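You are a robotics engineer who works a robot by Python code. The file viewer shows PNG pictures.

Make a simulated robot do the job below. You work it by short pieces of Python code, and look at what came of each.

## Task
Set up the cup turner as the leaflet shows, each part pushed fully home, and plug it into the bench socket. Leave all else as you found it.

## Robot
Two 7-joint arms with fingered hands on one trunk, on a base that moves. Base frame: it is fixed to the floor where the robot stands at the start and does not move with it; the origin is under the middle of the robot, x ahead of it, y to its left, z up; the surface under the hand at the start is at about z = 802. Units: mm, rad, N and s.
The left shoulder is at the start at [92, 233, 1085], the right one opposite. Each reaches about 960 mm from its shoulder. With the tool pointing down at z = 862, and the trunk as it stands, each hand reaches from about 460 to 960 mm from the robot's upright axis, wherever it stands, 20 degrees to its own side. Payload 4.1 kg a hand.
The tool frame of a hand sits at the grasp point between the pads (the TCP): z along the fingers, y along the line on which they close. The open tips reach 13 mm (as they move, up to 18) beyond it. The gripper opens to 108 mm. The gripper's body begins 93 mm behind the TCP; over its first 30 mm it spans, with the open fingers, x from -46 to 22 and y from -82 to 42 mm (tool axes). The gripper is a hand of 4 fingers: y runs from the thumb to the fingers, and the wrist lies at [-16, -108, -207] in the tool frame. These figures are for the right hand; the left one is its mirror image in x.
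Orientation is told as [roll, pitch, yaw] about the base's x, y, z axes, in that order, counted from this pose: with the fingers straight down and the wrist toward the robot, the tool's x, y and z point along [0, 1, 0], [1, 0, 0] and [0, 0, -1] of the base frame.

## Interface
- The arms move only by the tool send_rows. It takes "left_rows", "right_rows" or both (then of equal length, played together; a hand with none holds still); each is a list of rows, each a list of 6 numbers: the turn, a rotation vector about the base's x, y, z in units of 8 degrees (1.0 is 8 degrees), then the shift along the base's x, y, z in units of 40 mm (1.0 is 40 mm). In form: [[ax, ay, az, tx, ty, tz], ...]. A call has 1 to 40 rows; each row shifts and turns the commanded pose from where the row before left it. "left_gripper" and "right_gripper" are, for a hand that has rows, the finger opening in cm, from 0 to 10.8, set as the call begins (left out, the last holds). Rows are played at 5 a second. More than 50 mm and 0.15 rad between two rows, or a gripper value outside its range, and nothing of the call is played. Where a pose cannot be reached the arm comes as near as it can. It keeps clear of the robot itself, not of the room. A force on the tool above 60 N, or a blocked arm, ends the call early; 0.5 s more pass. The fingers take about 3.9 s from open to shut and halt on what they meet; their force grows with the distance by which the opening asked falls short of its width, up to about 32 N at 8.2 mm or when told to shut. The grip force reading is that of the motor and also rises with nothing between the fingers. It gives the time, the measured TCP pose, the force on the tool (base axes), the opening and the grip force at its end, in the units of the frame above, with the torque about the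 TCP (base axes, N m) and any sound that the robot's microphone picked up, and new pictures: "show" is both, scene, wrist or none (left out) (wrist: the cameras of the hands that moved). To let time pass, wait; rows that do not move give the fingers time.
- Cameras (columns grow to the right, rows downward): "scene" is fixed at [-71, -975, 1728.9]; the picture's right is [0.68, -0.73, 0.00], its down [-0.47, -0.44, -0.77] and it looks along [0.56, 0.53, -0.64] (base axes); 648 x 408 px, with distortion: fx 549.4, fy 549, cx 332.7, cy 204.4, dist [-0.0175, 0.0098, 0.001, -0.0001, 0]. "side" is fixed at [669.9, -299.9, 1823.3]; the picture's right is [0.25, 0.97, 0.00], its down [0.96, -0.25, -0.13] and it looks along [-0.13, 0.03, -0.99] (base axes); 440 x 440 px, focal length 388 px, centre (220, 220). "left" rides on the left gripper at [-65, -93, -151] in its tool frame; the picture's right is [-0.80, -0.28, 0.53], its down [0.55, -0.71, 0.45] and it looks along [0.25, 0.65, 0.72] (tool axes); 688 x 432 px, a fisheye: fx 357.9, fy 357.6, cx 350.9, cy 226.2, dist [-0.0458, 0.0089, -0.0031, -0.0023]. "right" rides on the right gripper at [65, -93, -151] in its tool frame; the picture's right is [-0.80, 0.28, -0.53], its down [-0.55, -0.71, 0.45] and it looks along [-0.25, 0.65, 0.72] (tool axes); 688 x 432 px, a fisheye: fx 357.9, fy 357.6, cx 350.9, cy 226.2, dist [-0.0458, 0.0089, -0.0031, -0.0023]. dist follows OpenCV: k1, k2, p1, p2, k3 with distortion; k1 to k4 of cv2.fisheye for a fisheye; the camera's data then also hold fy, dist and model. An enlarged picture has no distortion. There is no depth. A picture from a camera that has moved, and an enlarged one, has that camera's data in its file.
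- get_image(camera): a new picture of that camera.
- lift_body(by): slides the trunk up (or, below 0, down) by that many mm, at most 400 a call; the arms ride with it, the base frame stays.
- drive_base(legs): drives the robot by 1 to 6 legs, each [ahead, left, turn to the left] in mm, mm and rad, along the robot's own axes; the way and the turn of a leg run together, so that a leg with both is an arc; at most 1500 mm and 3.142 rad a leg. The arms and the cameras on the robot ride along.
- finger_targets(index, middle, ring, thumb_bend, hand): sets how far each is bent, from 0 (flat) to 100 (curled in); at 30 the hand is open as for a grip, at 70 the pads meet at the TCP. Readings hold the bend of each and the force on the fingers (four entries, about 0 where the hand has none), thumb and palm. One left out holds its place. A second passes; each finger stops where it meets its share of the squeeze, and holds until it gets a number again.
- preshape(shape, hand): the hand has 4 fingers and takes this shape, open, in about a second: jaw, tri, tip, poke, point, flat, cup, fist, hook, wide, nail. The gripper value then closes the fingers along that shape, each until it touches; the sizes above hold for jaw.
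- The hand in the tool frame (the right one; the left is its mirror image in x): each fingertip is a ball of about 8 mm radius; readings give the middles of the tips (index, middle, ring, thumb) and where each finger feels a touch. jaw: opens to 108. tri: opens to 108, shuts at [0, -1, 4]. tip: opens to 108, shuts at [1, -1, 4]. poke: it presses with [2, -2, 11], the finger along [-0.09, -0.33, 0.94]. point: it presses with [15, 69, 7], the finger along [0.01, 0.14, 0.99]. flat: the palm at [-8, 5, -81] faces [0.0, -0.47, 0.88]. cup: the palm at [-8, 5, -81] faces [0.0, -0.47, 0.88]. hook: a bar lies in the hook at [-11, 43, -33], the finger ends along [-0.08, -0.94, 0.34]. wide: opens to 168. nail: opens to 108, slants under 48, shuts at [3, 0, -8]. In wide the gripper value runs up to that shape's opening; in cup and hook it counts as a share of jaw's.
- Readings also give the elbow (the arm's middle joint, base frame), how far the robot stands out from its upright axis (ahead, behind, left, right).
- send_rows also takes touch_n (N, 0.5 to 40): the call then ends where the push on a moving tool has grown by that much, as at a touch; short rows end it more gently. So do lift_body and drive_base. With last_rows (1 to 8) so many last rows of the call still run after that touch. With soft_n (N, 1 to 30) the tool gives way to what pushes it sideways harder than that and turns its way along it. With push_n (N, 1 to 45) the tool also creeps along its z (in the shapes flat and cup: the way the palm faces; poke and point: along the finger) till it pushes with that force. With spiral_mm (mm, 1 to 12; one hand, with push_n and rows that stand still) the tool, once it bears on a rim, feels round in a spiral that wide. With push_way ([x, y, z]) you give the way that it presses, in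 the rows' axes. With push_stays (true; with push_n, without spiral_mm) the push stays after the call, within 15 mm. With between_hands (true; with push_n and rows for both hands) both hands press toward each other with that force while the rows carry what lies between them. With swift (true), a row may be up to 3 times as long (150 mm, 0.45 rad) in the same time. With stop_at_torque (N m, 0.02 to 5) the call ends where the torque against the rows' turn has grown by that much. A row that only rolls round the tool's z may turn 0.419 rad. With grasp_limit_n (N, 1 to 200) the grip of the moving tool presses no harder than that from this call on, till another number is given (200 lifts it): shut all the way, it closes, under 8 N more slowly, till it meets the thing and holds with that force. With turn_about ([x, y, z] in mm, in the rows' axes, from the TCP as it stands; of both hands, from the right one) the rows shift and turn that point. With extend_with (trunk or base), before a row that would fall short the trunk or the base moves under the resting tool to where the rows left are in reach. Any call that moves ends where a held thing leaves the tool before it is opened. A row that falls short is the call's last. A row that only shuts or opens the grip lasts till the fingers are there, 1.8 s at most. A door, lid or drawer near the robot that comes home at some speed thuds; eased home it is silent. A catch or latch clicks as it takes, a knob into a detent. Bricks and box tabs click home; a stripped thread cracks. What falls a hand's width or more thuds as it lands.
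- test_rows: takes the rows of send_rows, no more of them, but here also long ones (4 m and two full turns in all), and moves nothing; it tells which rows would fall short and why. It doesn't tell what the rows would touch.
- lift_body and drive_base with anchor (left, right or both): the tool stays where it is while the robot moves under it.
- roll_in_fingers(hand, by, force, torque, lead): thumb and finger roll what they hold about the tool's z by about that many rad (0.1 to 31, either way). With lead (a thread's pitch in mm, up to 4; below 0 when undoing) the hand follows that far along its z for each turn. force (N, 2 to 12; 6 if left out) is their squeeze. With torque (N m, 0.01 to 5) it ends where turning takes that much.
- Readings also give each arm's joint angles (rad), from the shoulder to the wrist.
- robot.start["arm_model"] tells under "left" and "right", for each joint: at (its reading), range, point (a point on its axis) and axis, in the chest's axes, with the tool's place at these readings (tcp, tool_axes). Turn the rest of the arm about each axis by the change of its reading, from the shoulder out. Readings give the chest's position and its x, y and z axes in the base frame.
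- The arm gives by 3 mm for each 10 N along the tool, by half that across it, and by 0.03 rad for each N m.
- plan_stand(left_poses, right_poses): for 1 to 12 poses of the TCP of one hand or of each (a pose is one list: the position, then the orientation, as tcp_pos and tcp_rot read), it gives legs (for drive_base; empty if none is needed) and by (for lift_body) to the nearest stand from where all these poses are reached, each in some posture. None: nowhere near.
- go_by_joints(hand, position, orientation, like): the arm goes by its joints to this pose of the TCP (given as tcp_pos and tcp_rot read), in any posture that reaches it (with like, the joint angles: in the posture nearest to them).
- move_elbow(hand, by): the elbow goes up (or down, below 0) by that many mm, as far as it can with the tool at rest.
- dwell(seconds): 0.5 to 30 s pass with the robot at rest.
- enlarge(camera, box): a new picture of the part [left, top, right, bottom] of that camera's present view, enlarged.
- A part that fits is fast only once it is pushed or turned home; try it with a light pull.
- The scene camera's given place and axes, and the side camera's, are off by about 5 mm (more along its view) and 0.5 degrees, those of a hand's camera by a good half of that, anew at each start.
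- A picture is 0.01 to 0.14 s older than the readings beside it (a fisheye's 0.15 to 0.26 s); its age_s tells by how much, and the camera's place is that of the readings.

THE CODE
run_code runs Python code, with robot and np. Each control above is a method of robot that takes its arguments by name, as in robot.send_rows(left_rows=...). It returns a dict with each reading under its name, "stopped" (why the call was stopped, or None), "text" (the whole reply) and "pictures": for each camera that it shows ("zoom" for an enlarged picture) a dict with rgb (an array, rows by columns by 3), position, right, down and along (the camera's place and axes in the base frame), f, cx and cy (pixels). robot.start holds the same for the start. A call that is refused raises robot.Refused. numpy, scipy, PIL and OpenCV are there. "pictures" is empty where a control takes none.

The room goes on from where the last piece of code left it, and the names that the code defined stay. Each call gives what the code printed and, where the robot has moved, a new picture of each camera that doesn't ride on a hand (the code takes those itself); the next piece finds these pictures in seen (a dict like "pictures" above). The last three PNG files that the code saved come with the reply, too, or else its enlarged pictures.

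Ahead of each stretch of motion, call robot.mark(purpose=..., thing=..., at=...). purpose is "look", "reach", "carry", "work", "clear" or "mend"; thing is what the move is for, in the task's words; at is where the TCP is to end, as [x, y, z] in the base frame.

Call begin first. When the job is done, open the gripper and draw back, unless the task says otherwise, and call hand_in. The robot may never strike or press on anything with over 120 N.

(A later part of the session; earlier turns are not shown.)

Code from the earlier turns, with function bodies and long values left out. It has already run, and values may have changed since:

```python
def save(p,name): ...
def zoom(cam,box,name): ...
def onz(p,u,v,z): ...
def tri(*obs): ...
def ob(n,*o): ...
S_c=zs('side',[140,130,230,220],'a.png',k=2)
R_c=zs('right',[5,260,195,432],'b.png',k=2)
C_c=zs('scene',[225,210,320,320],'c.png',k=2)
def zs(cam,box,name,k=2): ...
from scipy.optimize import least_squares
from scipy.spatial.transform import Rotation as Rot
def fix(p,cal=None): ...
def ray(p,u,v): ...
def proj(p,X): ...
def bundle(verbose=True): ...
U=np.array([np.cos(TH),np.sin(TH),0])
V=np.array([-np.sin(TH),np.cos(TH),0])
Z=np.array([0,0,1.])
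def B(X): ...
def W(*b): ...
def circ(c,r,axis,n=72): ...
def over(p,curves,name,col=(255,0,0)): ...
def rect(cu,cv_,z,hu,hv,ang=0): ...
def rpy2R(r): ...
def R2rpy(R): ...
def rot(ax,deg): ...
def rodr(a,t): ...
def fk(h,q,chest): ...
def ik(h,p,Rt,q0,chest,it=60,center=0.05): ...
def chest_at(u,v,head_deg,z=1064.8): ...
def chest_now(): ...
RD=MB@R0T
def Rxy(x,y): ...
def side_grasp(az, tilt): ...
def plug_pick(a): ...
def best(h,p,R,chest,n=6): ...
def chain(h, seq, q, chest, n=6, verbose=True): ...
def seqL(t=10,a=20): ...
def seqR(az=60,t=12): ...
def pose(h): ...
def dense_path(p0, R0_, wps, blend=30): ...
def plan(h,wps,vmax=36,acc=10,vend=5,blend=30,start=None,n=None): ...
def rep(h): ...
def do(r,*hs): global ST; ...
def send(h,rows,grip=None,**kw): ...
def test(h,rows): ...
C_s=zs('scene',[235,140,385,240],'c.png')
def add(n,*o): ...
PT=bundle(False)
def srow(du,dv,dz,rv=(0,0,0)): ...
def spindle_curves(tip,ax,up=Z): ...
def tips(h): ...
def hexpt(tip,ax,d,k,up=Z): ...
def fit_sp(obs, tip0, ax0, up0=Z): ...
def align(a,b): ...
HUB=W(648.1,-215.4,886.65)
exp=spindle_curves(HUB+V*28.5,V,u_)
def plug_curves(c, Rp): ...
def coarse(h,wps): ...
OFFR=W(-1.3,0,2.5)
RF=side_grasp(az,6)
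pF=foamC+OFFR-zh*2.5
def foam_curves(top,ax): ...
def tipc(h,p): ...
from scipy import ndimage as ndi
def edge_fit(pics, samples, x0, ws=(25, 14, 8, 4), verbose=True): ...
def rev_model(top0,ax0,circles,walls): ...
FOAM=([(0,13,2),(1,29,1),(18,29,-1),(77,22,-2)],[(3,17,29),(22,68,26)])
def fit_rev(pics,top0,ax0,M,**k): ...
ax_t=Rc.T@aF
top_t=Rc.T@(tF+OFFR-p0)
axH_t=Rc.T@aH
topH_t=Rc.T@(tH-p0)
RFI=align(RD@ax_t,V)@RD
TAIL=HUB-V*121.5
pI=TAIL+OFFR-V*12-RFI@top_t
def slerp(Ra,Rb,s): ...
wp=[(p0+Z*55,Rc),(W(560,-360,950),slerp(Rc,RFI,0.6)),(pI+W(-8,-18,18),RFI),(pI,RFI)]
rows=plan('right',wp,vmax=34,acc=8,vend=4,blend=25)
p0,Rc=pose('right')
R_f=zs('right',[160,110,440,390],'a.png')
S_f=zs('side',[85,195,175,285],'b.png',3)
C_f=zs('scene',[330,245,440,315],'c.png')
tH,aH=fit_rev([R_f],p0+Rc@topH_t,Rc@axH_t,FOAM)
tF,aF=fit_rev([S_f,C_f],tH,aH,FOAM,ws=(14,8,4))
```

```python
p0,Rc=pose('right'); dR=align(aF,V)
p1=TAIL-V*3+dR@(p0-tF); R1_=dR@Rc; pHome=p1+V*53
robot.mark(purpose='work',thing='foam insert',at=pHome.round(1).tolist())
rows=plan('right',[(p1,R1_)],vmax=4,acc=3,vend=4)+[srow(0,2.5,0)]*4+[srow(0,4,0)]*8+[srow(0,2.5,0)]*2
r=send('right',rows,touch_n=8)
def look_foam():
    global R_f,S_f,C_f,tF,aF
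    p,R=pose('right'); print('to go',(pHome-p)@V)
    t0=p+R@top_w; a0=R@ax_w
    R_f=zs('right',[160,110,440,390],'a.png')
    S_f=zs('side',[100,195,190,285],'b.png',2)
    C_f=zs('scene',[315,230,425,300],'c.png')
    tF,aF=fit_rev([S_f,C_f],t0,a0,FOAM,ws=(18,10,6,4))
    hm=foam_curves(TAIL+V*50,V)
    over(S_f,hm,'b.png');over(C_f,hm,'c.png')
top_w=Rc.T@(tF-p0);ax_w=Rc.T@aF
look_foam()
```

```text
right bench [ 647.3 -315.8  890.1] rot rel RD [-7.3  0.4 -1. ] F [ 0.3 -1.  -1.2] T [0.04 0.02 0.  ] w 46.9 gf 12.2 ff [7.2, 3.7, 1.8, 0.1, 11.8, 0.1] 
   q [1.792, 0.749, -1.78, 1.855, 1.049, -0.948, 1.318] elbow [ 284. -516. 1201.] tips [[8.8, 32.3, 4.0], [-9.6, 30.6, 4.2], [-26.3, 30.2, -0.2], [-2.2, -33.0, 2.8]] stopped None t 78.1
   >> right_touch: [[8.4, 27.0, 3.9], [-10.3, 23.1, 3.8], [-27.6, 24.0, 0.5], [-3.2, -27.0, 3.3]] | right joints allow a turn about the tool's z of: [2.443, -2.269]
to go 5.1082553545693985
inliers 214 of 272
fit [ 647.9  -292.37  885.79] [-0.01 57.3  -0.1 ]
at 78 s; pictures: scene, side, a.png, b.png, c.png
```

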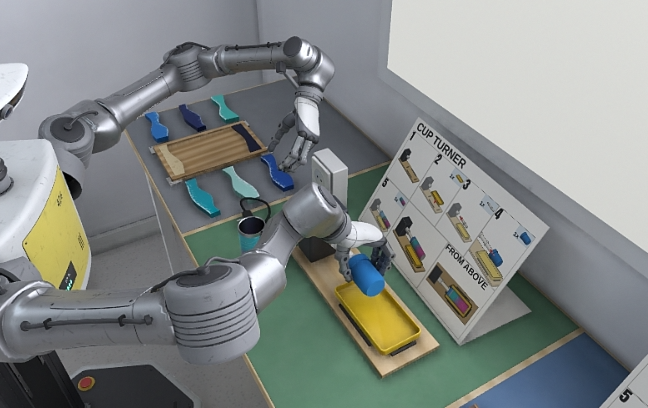

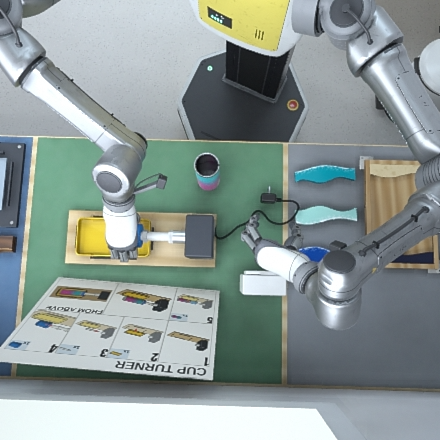

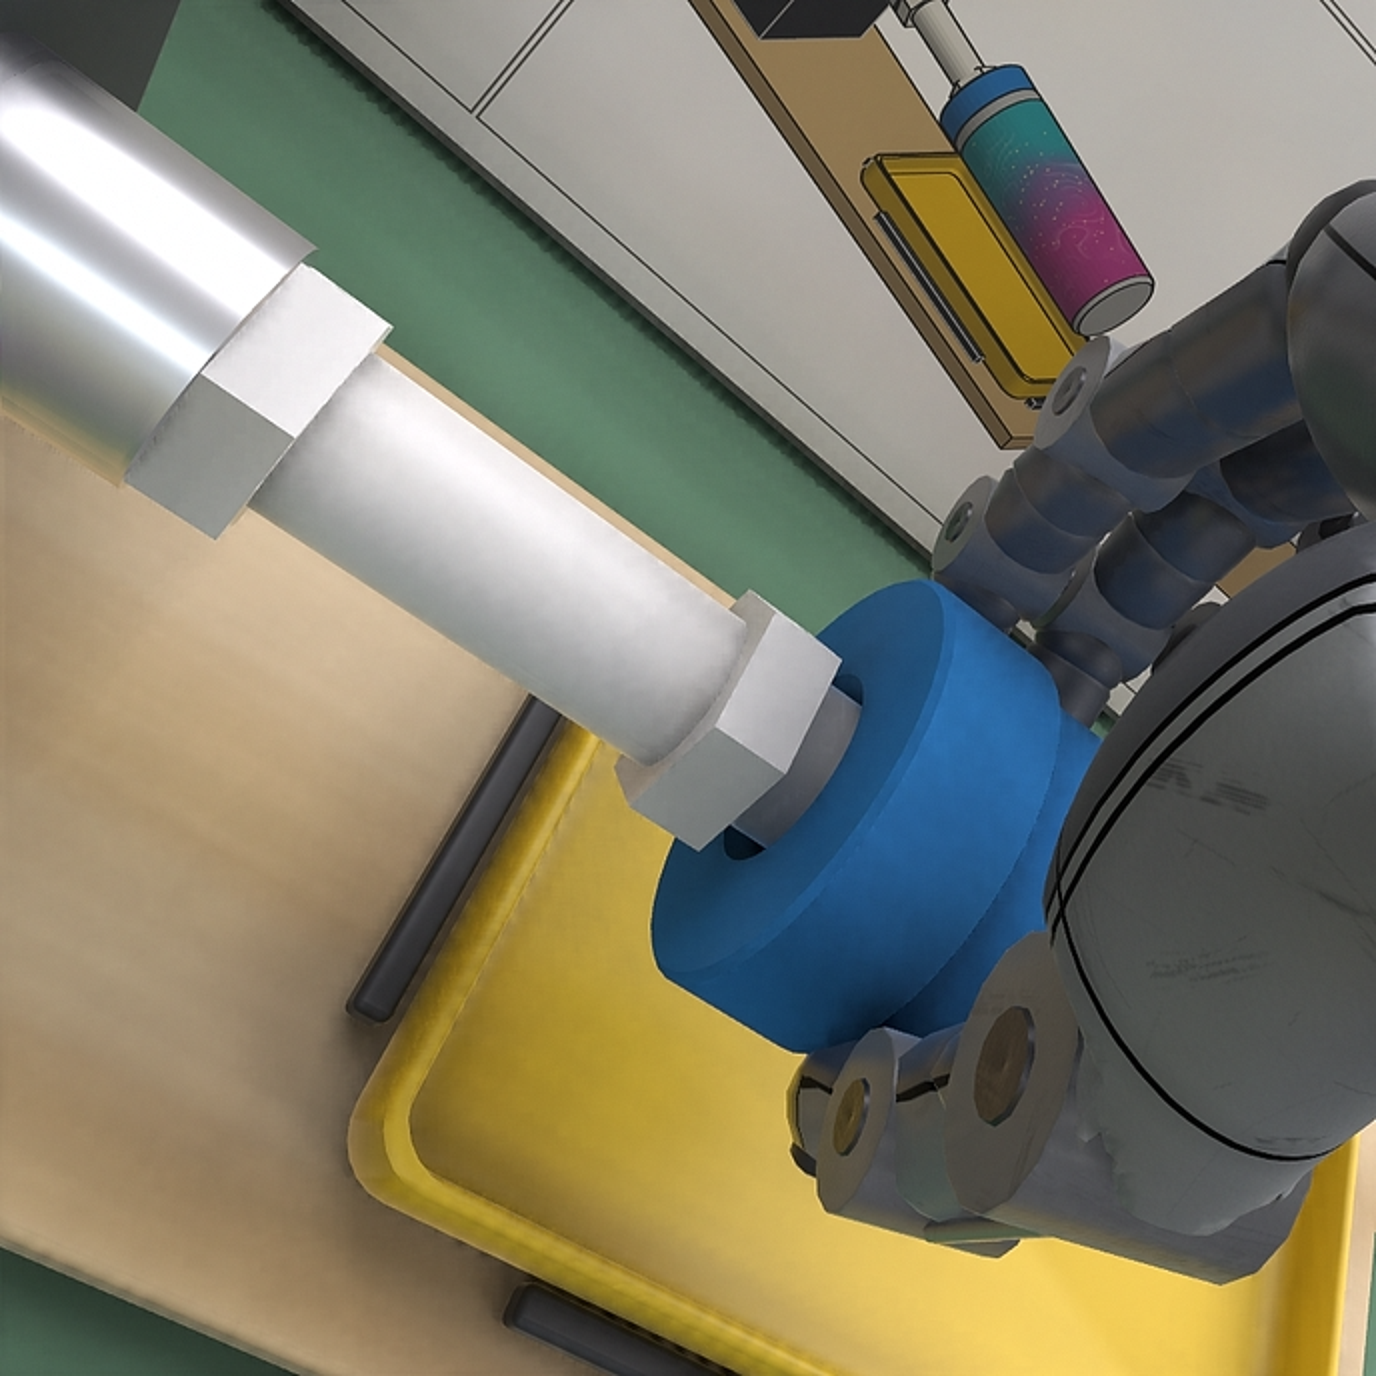

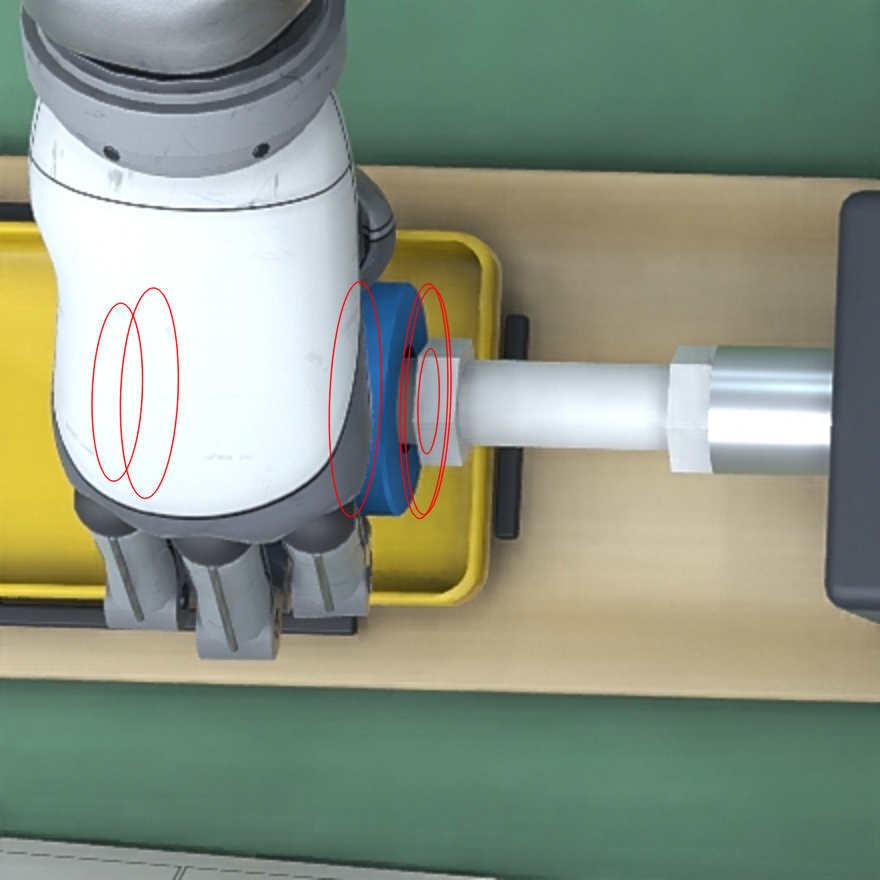

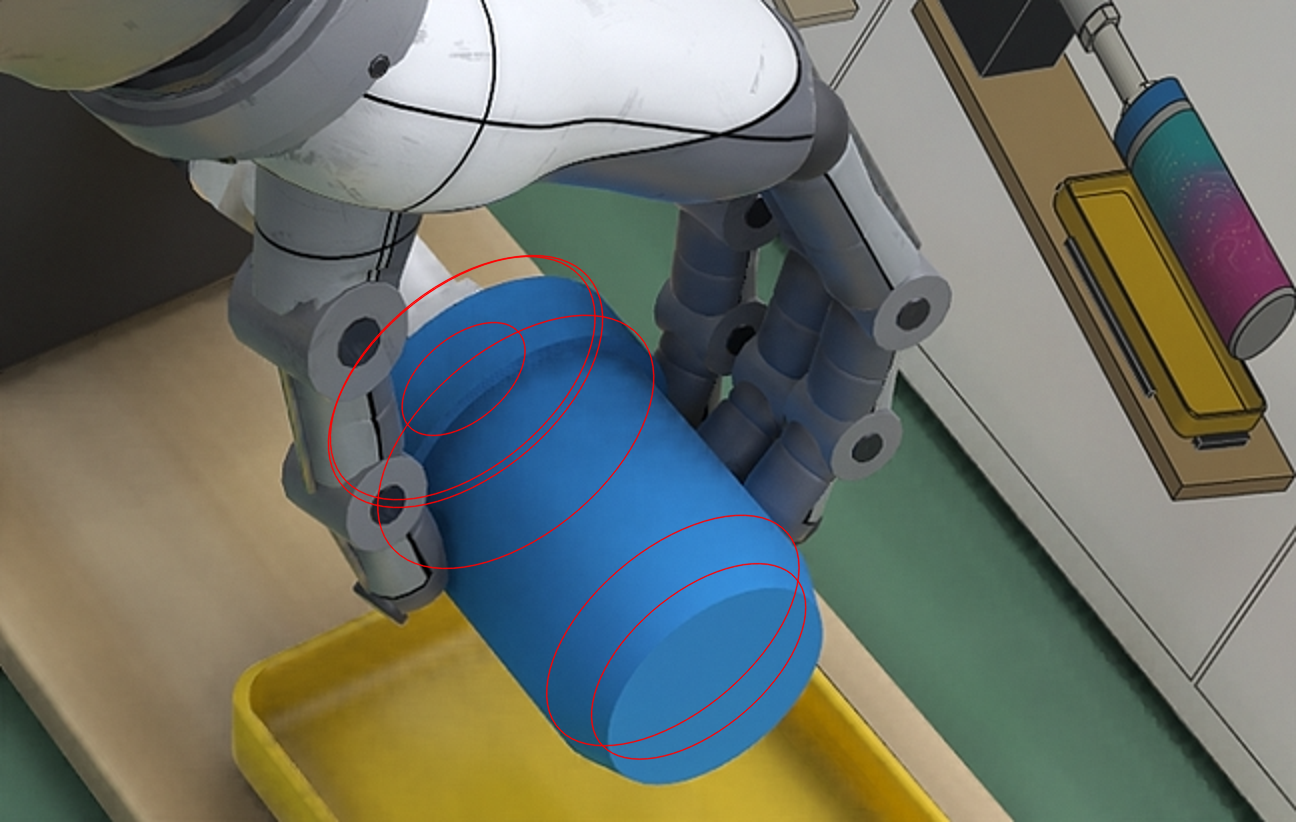

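```python
r=send('right',[srow(0,1.2,0.3)]*2+[srow(0,1.3,0)]*9,grip=3.0,grasp_limit_n=24,touch_n=18)
look_foam()
```

```text
right bench [ 646.5 -310.   890.9] rot rel RD [-7.4  0.3 -1.2] F [  3.9 -17.2  -0.7] T [0.01 0.06 0.18] w 42.2 gf 24.0 ff [14.1, 7.9, 3.2, 0.0, 22.2, 0.0] 
   q [1.808, 0.733, -1.789, 1.859, 1.052, -0.953, 1.337] elbow [ 288. -508. 1206.] tips [[7.8, 31.3, 3.7], [-10.1, 28.2, 4.4], [-26.3, 30.2, -0.2], [-3.8, -32.7, 3.1]] stopped None t 80.8
   >> right_touch: [[8.4, 27.4, 3.7], [-9.7, 24.5, 4.5], [-27.2, 25.5, 0.4], [-1.7, -27.5, 3.3]] | right joints allow a turn about the tool's z of: [2.443, -2.269] | heard: snap
to go -0.7130535478223841
inliers 198 of 271
fit [ 648.12 -288.14  886.05] [-0.14 57.3   0.52]
at 81 s; pictures: scene, side, a.png, b.png, c.png
```

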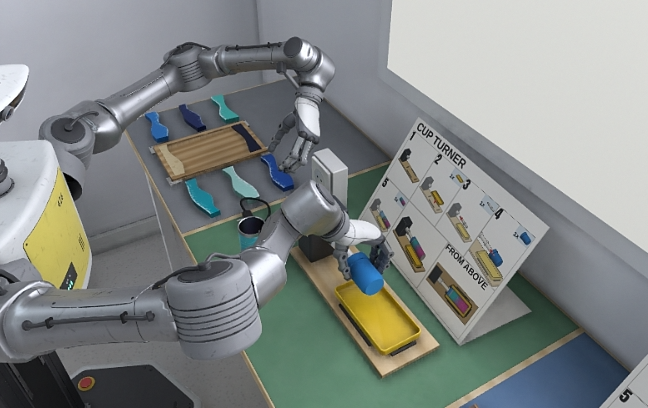

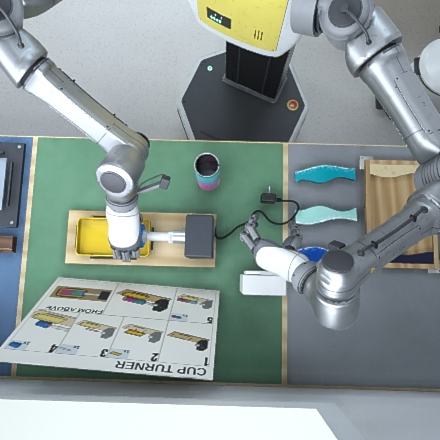

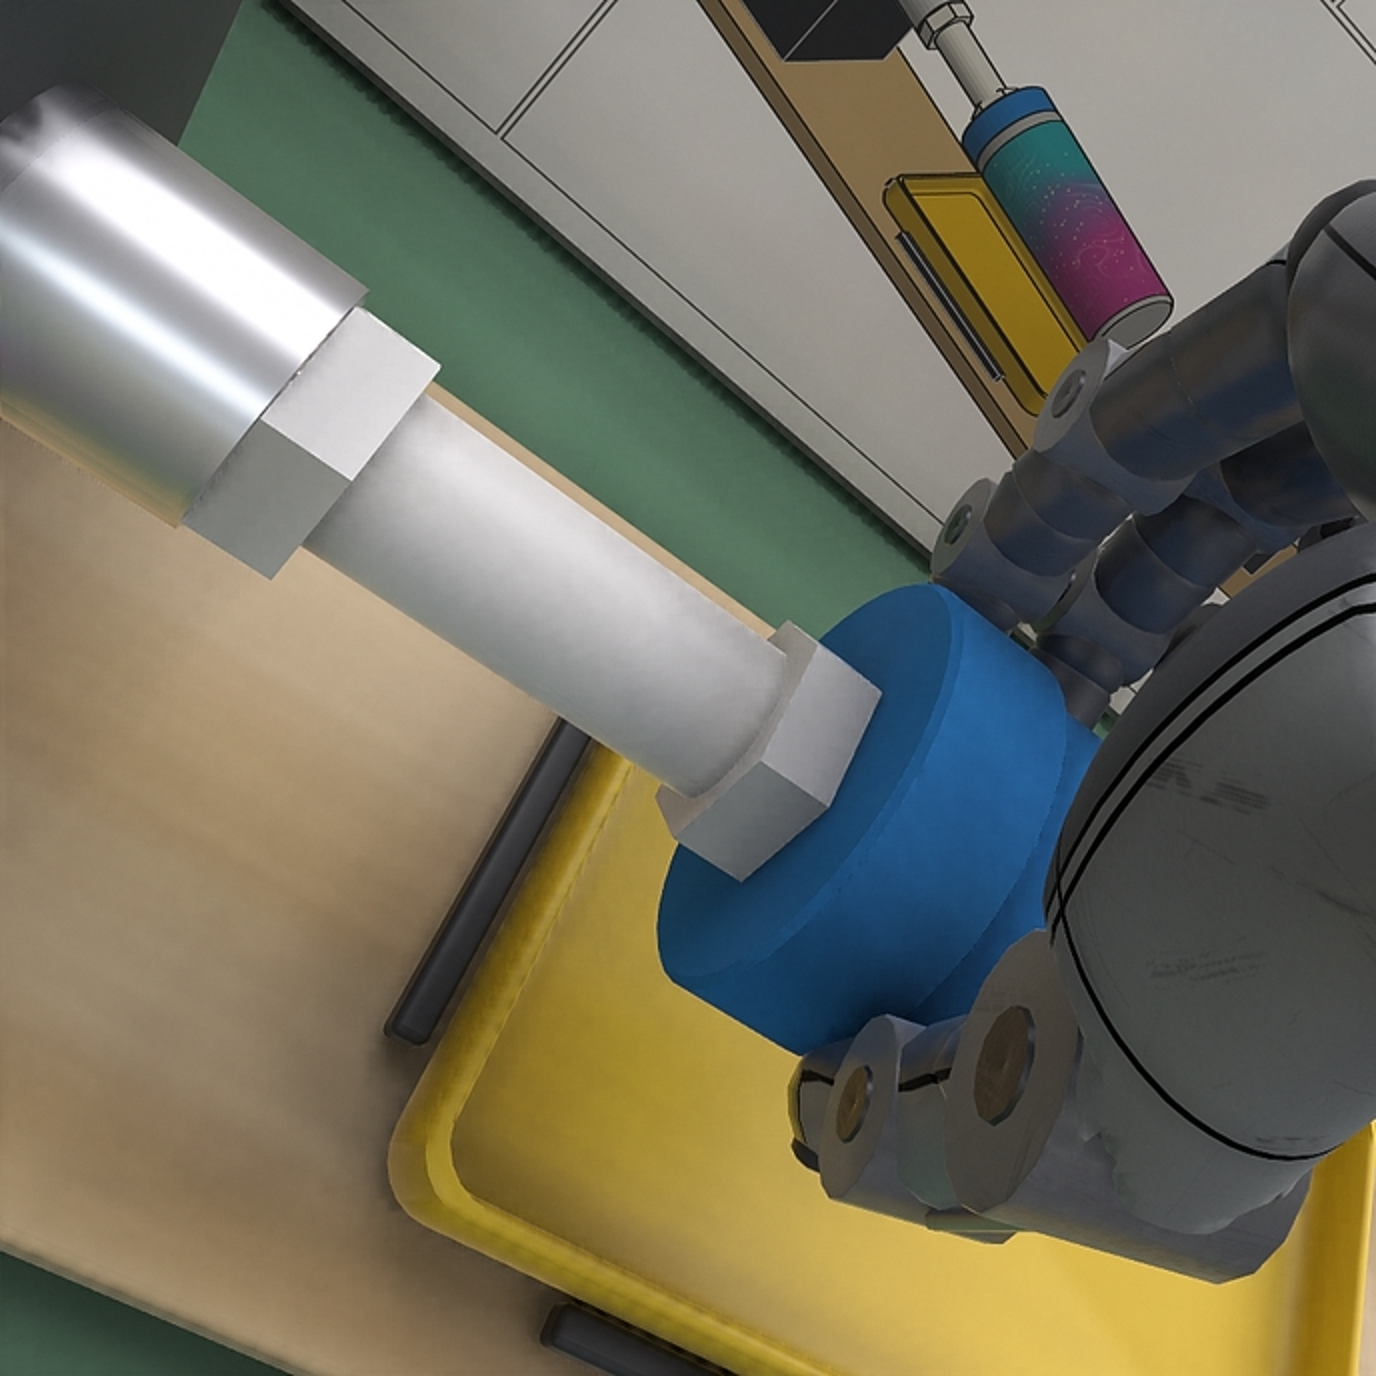

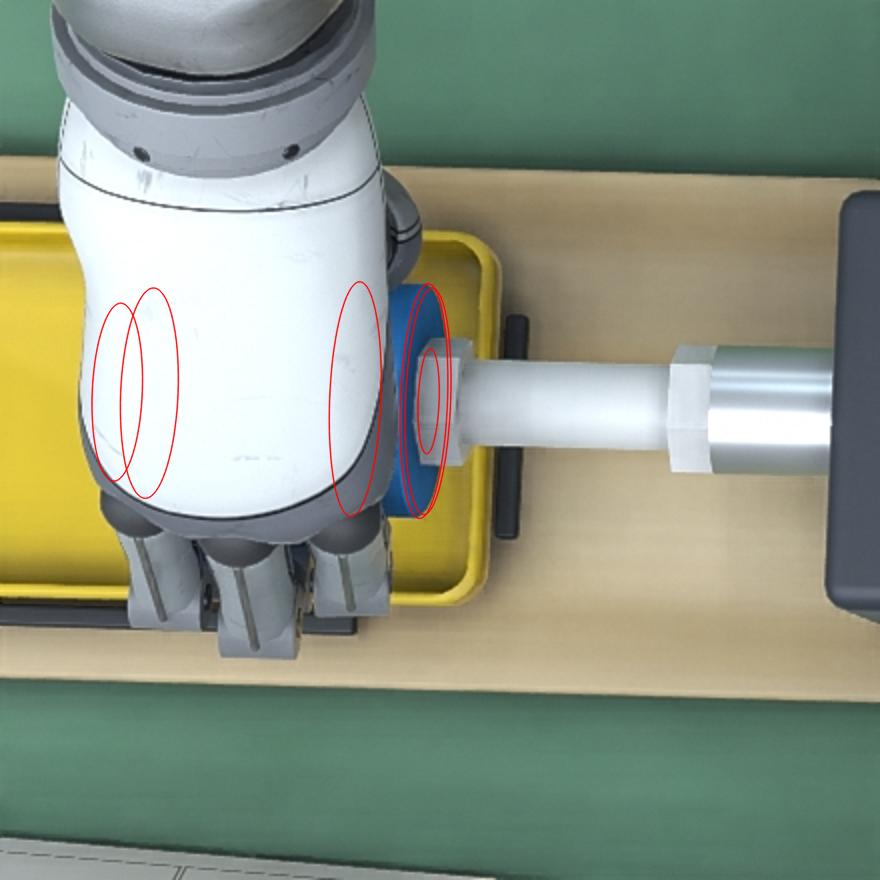

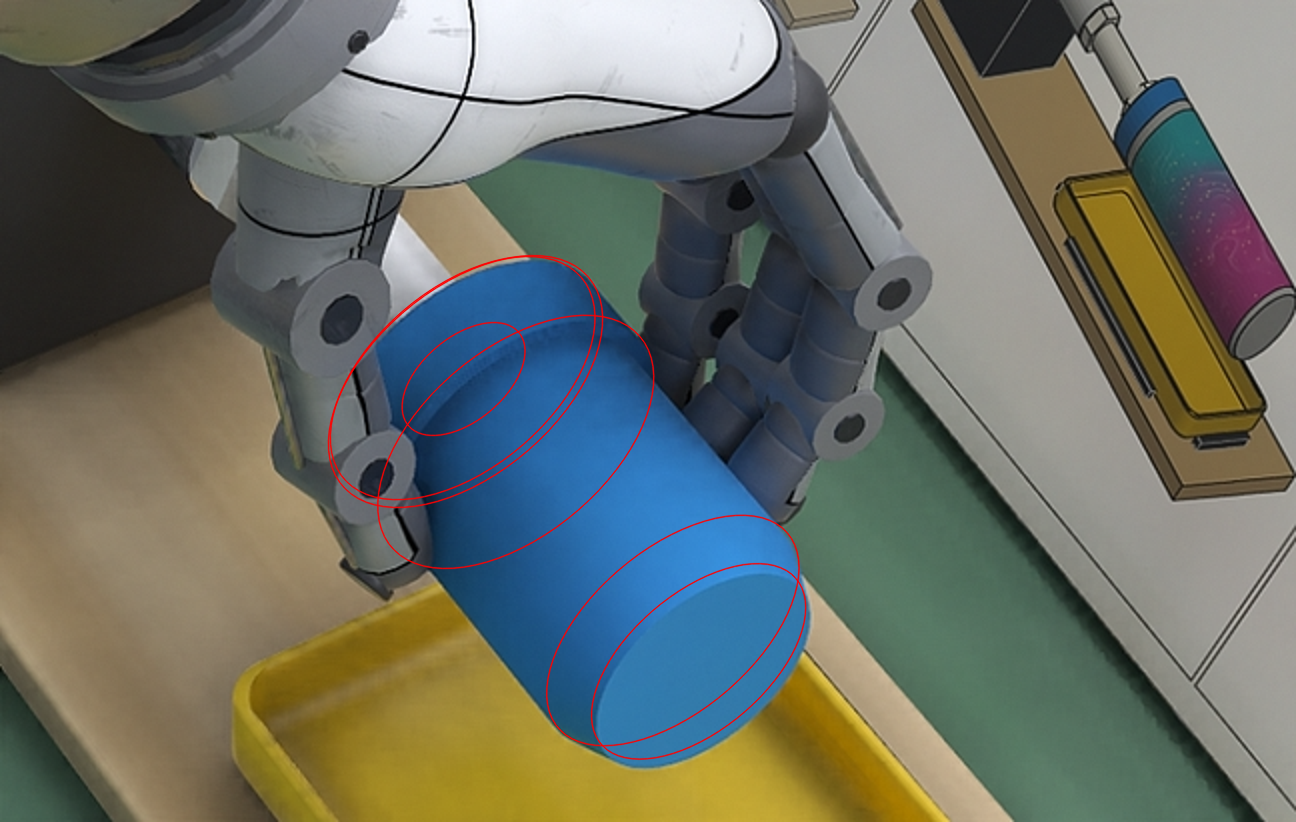

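```python
r=send('right',[srow(0,-2,0)]*4+[srow(0,-1.1,0)]*3,touch_n=24)
look_foam()
```

```text
right bench [ 646.3 -309.8  890.2] rot rel RD [-7.1  0.3 -0.8] F [ 3.6  2.1 -3.8] T [ 0.03 -0.    0.09] w 42.2 gf 23.8 ff [14.9, 8.2, 3.2, 0.0, 22.5, 0.0] 
   q [1.803, 0.745, -1.787, 1.859, 1.054, -0.941, 1.325] elbow [ 288. -512. 1203.] tips [[7.8, 31.3, 3.7], [-10.1, 28.2, 4.4], [-26.3, 30.2, -0.2], [-3.8, -32.7, 3.1]] stopped None t 82.7
   >> right_touch: [[8.4, 27.1, 3.9], [-9.9, 24.3, 4.0], [-27.6, 25.1, 0.7], [-3.0, -26.3, 3.6]] | right joints allow a turn about the tool's z of: [2.443, -2.269]
to go -0.9455317139682784
inliers 202 of 268
fit [ 648.07 -288.15  886.15] [-0.21 57.3   0.43]
at 83 s; pictures: scene, side, a.png, b.png, c.png
```

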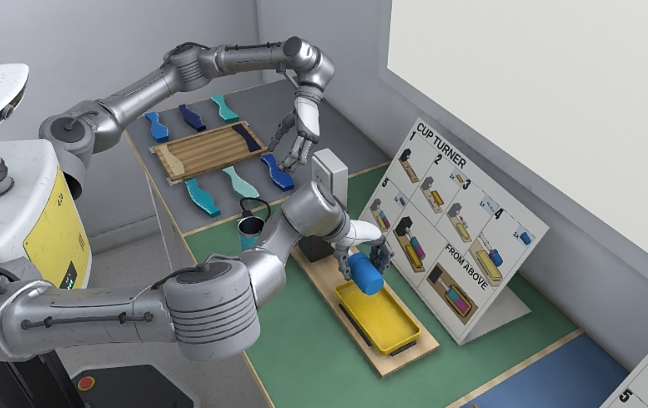

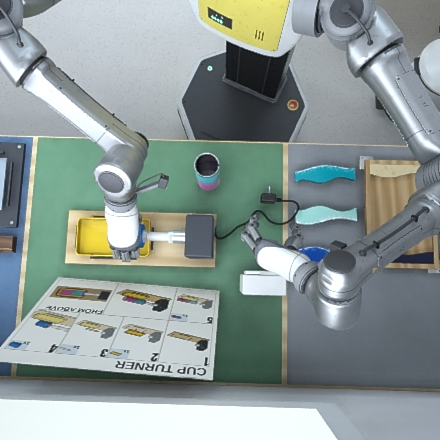

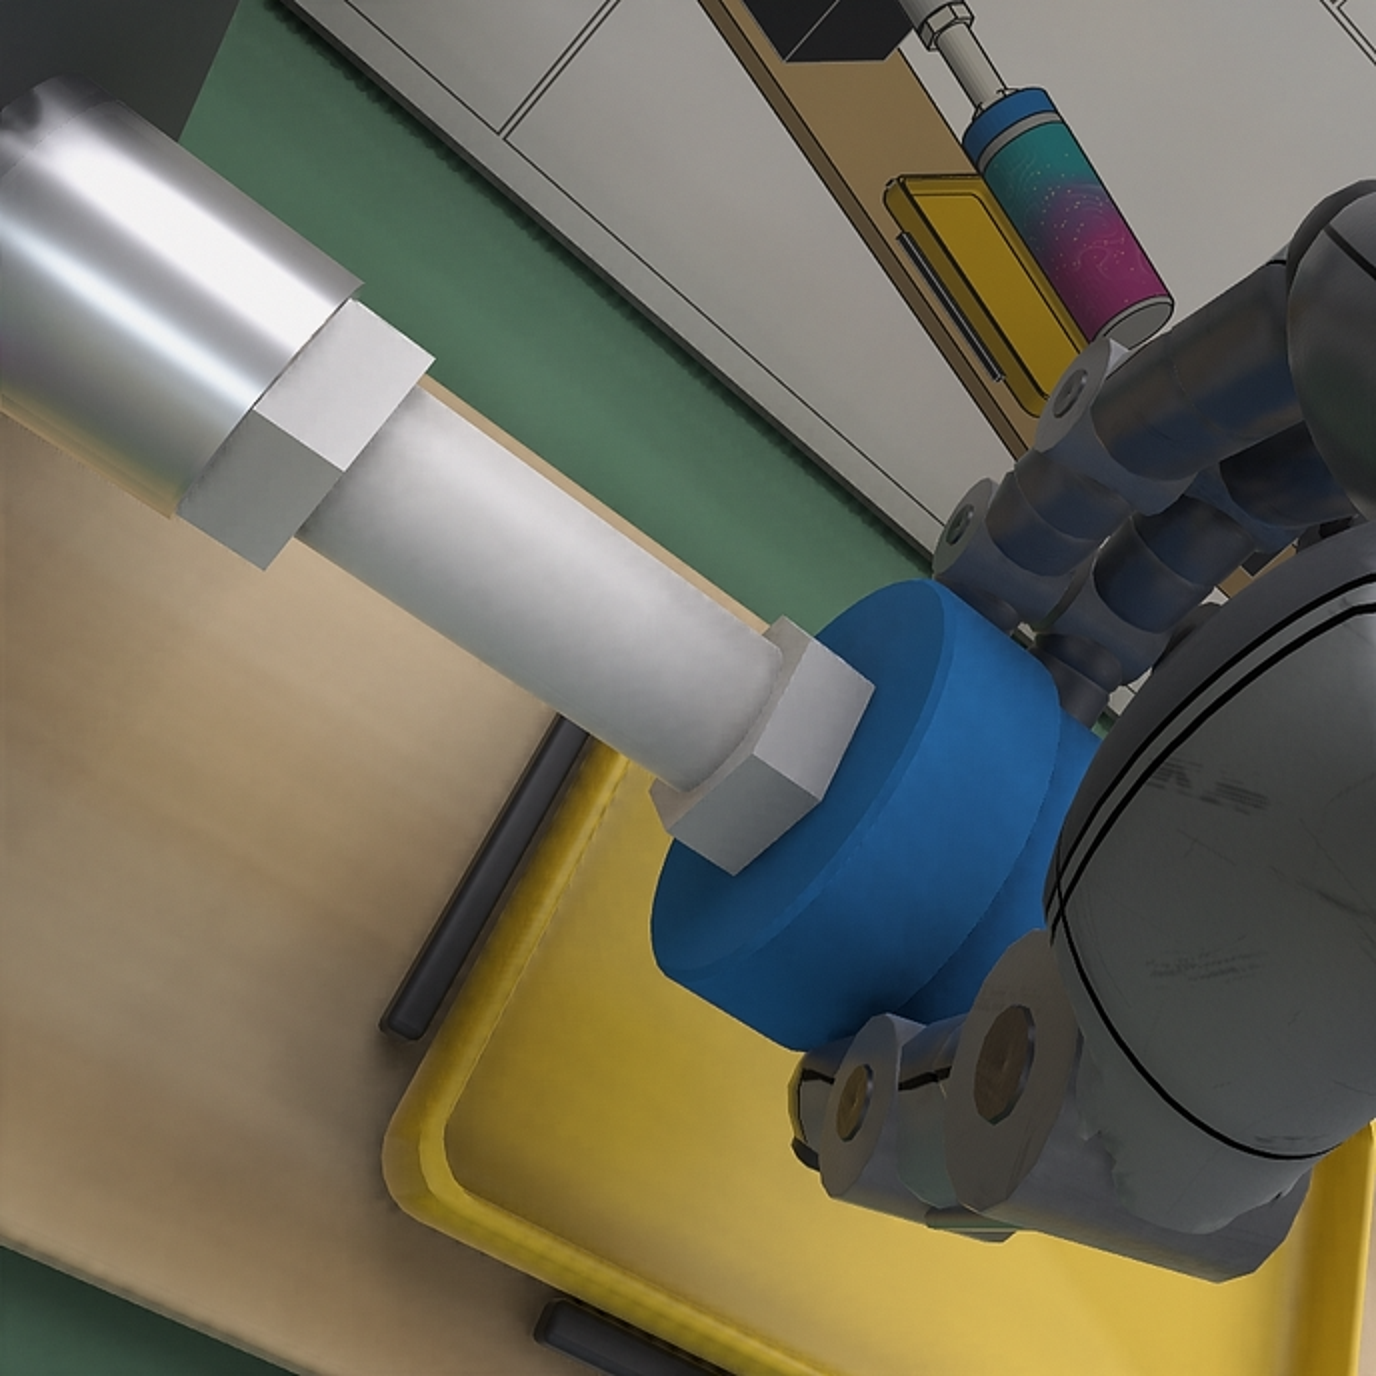

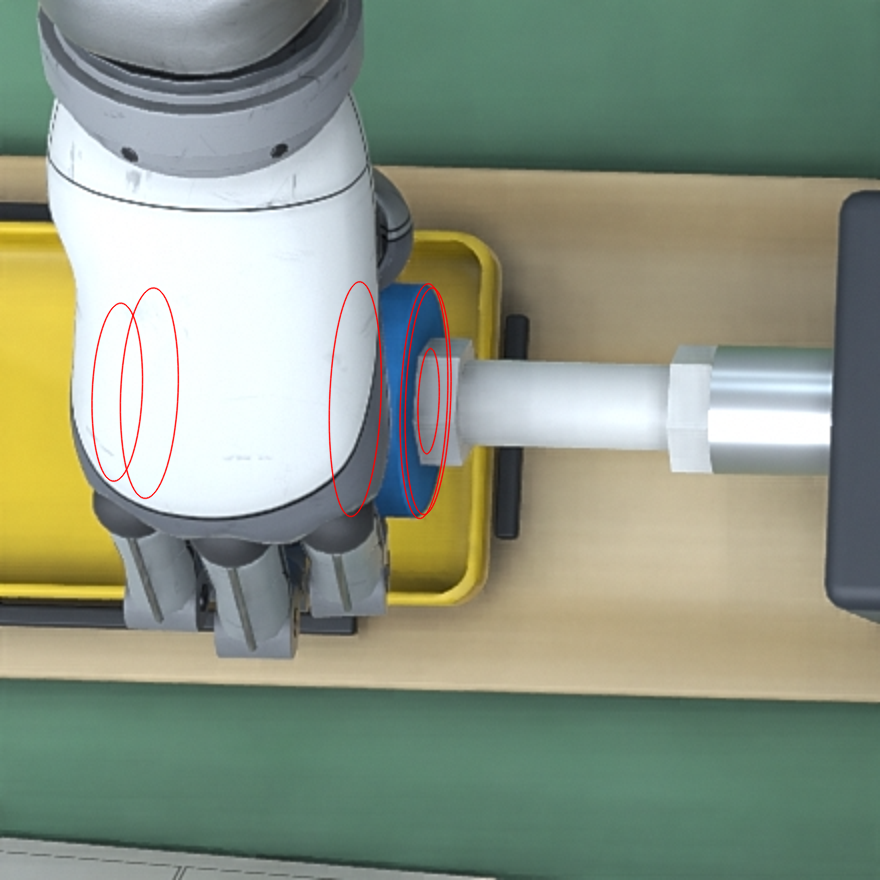

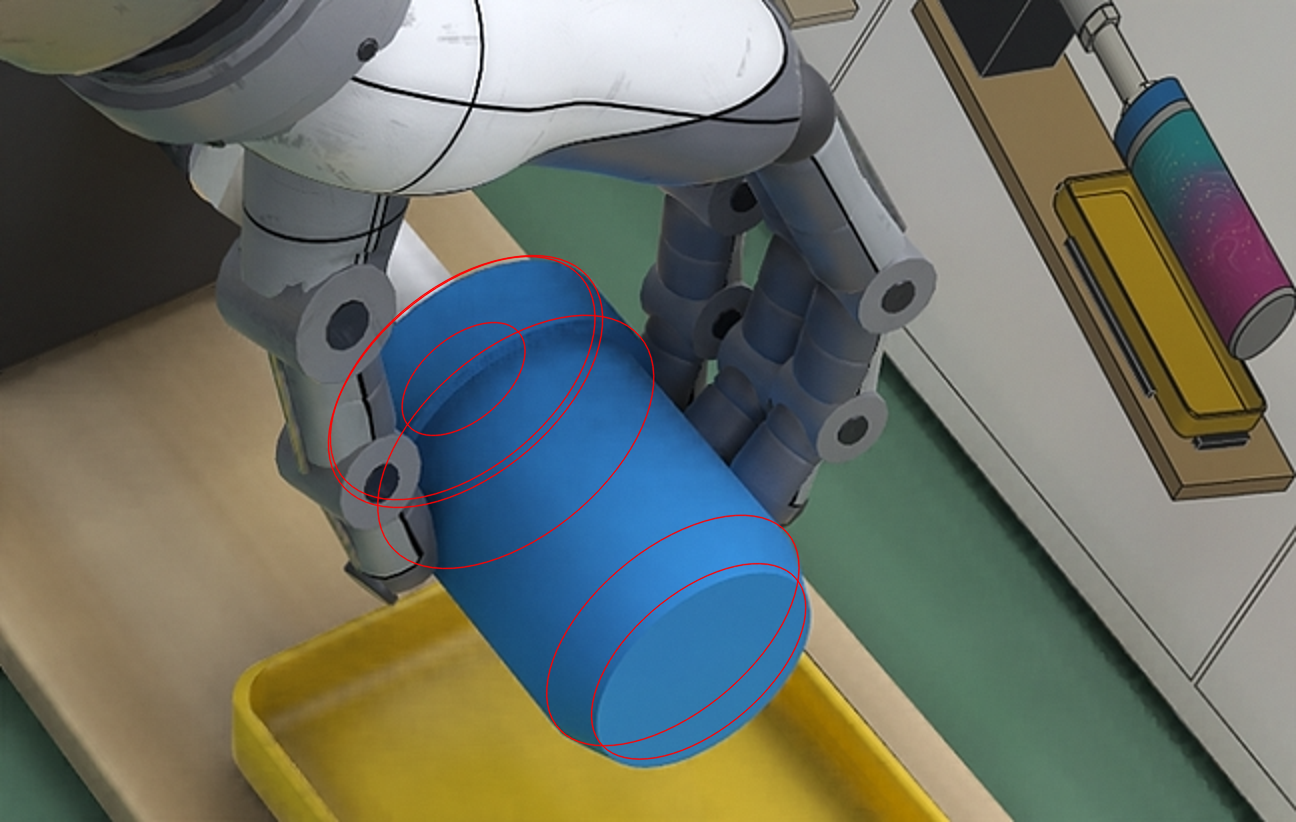

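```python
def seg(a,b,r,n=4): return [list(np.array(a)+(np.array(b)-np.array(a))*s)+[r] for s in np.linspace(0,1,n)]
def hand_spheres(h,w,tri_=False):
    y=w/2+8; S=[]
    for i,x in enumerate((9,-10,-29)):
        if tri_ and i==2: S+=seg((-35,25,-80),(-33,35,-42),10)+seg((-33,35,-42),(-27,-8,-58),9); continue
        S+=seg((x,y,4),(x-i*2,30+y*0.5,-38),9.5,5)+seg((x-i*2,30+y*0.5,-38),(12-24*i,28,-80),10)
    S+=seg((-3,-y,3),(0,-25-y*0.55,-42),10,5)+seg((0,-25-y*0.55,-42),(5,-35,-95),17)
    for x in(0,-30): S+=seg((x,22,-92),(x,-45,-125),21,5)
    S+=[[-16,-70,-157,42],[-16,-108,-207,68],[65,-97,-156,22]]
    S=np.array(S,float)
    if h=='left': S[:,0]*=-1
    return S
def dbox(P,lo,hi):
    d=np.maximum(np.array(lo)-P,P-np.array(hi)); return np.linalg.norm(np.maximum(d,0),axis=1)+np.minimum(d.max(1),0)
def dcyl(P,a,b,r):
    a=np.array(a,float);b=np.array(b,float);L=np.linalg.norm(b-a);e=(b-a)/L;s=(P-a)@e;rad=np.linalg.norm(P-a-np.outer(s,e),axis=1)
    d=np.stack([rad-r,np.maximum(-s,s-L)],1); return np.linalg.norm(np.maximum(d,0),axis=1)+np.minimum(d.max(1),0)
def dleaf(P):
    Q=P.copy(); Q[:,0]=(P[:,0]-(773+(P[:,2]-805)*0.595+(P[:,1]+106)*0.042))*0.86; return dbox(Q,(0,-525,800),(150,-100,1066))
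OB={'table':lambda P:dbox(P,(372,-1500,760),(1015,800,802)),'board':lambda P:dbox(P,(578,-504,800),(718,-113,813)),'tray':lambda P:dbox(P,(599,-471,800),(697,-283,831)),
 'motor':lambda P:dbox(P,(597,-186,800),(698,-116,937)),'spindle':lambda P:dcyl(P,(647,-186,889),(647,-288,889),16),'foam':lambda P:dcyl(P,(647,-288,889),(647,-365,889),29),
 'cup':lambda P:dcyl(P,(483.5,-138,800),(483.5,-138,952),29.5),'socket':lambda P:dbox(P,(722,-50,800),(778,52,937)),'leaflet':dleaf}
def clear(h,rows,w,extra=None,tri_=False,skip=(),start=None):
    S=hand_spheres(h,w,tri_)
    if extra is not None: S=np.vstack([S,extra])
    p,R=start or pose(h); best_={}
    for i,rw in enumerate(rows):
        for _ in range(3):
            R=Rot.from_rotvec(np.array(rw[:3])*np.radians(8)/3).as_matrix()@R; p=p+np.array(rw[3:])*40/3
            P=B(p+S[:,:3]@R.T)
            for n,f in OB.items():
                if n in skip: continue
                d=f(P)-S[:,3]; k=d.argmin()
                if n not in best_ or d[k]<best_[n][0]: best_[n]=(round(float(d[k])),i,S[k,:3].round().astype(int).tolist())
    print(len(rows),{n:v for n,v in best_.items() if v[0]<45})
CUP=([(0.7,29.5,1),(1.5,26.6,2),(8,29.6,1),(150,27,-1)],[(4,140,29.6)])
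def cup_curves(top,ax):
    return [circ(top-ax*0.7,29.5,ax),circ(top-ax*1.5,26.6,ax),circ(top-ax*8,29.6,ax),circ(top-ax*140,29.6,ax),circ(top-ax*150,27,ax)]
tC,aC=fit_rev([S_c,C_c,C_s,R_c],W(484.7,-138.1,948.5),Z,CUP,ws=(8,5,3))
over(S_c,cup_curves(tC,aC),'a.png');over(C_c,cup_curves(tC,aC),'b.png')
az=56
RC=side_grasp(az,2); zh=rot(Z,az)@U; pC=np.array([tC[0],tC[1],872.0])+OFFR-zh*1.2
p0,Rc=pose('right')
wpC=[(p0+W(0,-3,62),Rc),(W(545,-315,965),slerp(Rc,RC,0.4)),(pC-zh*110+Z*20+U*15,RC),(pC-zh*60+Z*3,RC),(pC-zh*18,RC)]
rowsC=plan('right',wpC,acc=8,vend=4); r=test('right',rowsC); clear('right',rowsC,90)
```

```text
inliers 908 of 1087
fit [ 484.38 -137.91  948.56] [-0.06 -0.06 57.3 ]
23 every row is in reach
right fingertips at the last pose, as now bent (base frame): [[433.0, -304.0, 884.0], [431.0, -303.0, 866.0], [428.0, -306.0, 849.0], [392.0, -256.0, 873.0]]
23 {'table': (25, 22, [-30, 22, -92]), 'spindle': (30, 0, [9, 53, 4]), 'foam': (13, 0, [-29, 53, 4]), 'cup': (16, 22, [9, 53, 4])}
at 83 s; pictures: scene, side, a.png, b.png
```

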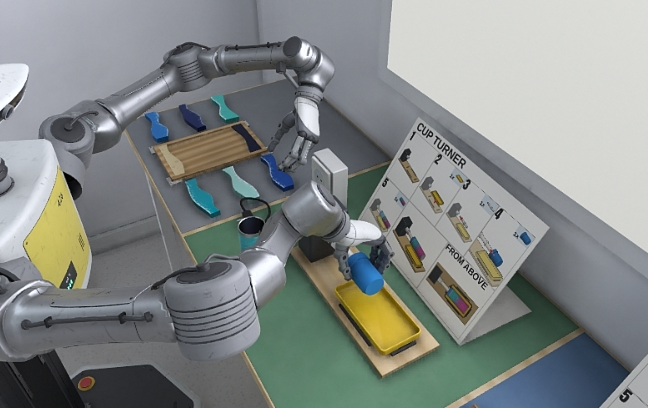

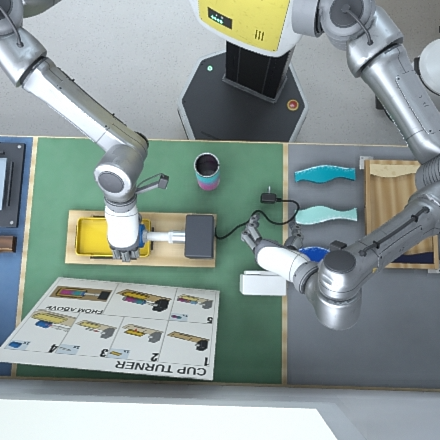

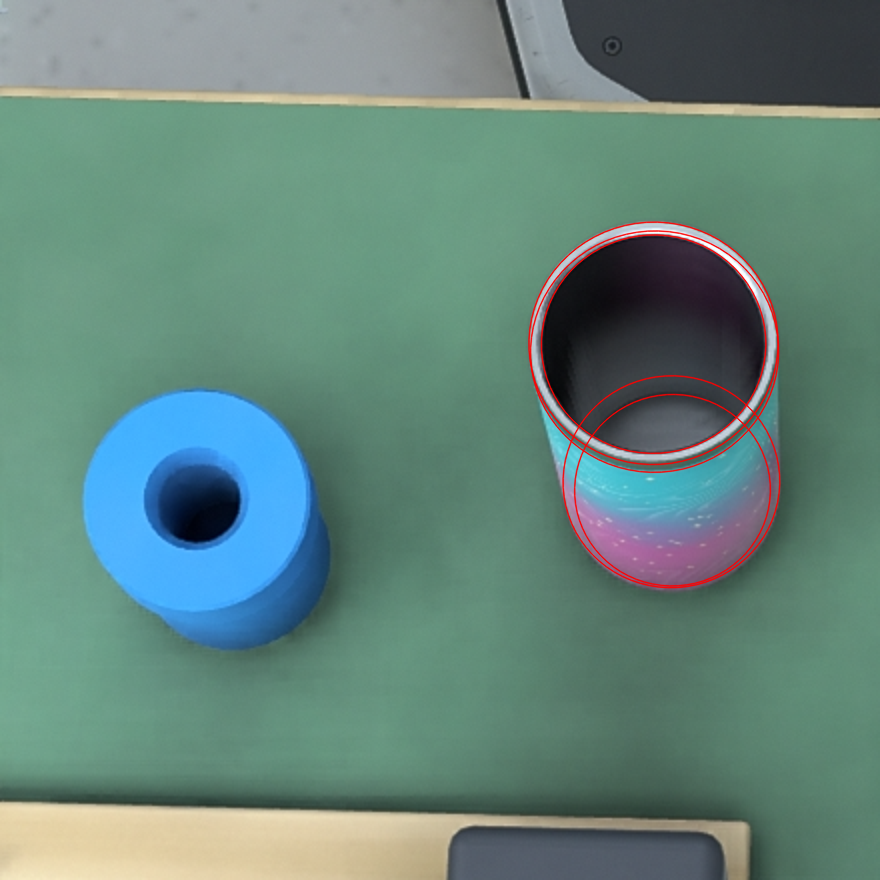

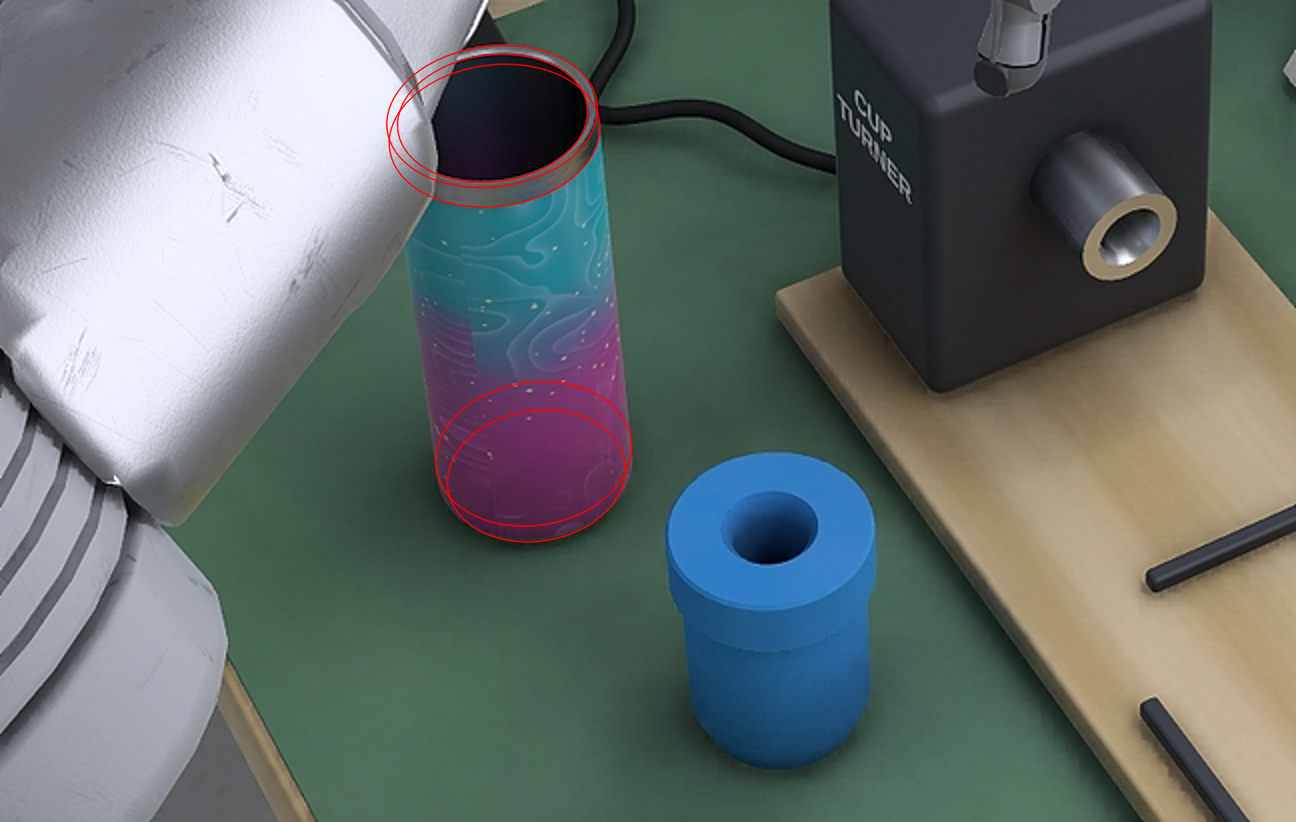

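```python
robot.mark(purpose='clear',thing='foam insert',at=(p0+W(0,-3,62)).round(1).tolist())
r=send('right',[srow(0.4,0.3,-0.3)]*3,grip=7.0)
robot.mark(purpose='reach',thing='cup',at=pC.round(1).tolist())
rowsC=plan('right',wpC,acc=8,vend=4)
r=send('right',rowsC,grip=9.0)
R_f=zs('right',[100,60,460,420],'a.png')
S_f=zs('side',[150,115,240,205],'b.png',2);over(S_f,cup_curves(tC,Z)+[circ(tC-Z*76,29.6,Z)]+tipc('right',S_f),'b.png')
C_f=zs('scene',[180,205,320,315],'c.png');over(C_f,cup_curves(tC,Z)+tipc('right',C_f),'c.png');print(B(pC))
```

```text
right bench [ 648.2 -312.8  890.5] rot rel RD [-7.2  0.5 -0.8] F [-0.  -0.3  0. ] T [-0.02  0.02  0.  ] w 69.4 gf 0.0 ff [0.0, 0.0, 0.0, 0.0, 0.0, 0.0] 
   q [1.801, 0.742, -1.785, 1.85, 1.059, -0.941, 1.316] elbow [ 285. -510. 1201.] tips [[8.7, 43.2, 3.7], [-8.9, 42.2, 3.8], [-26.7, 43.1, -0.3], [-5.1, -43.4, 3.5]] stopped None t 85.4
   >> right joints allow a turn about the tool's z of: [2.443, -2.269]
right bench [ 471.6 -153.   872.7] rot rel RD [ 85.  -25.9 -27.5] F [0.5 0.5 0.6] T [ 0.01  0.03 -0.04] w 89.6 gf 0.0 ff [0.1, 0.1, 0.0, 0.1, 0.0, 0.0] 
   q [0.271, 0.518, -1.023, 2.262, -0.539, -0.651, 2.527] elbow [  31. -470.  738.] tips [[9.0, 52.5, 3.9], [-9.3, 53.0, 4.6], [-27.0, 53.3, 0.0], [-5.8, -53.1, 3.0]] stopped None t 90.4
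   >> right joints allow a turn about the tool's z of: [1.745, -6.283]
[ 482.41 -138.91  874.5 ]
at 90 s; pictures: scene, side, a.png, b.png, c.png
```

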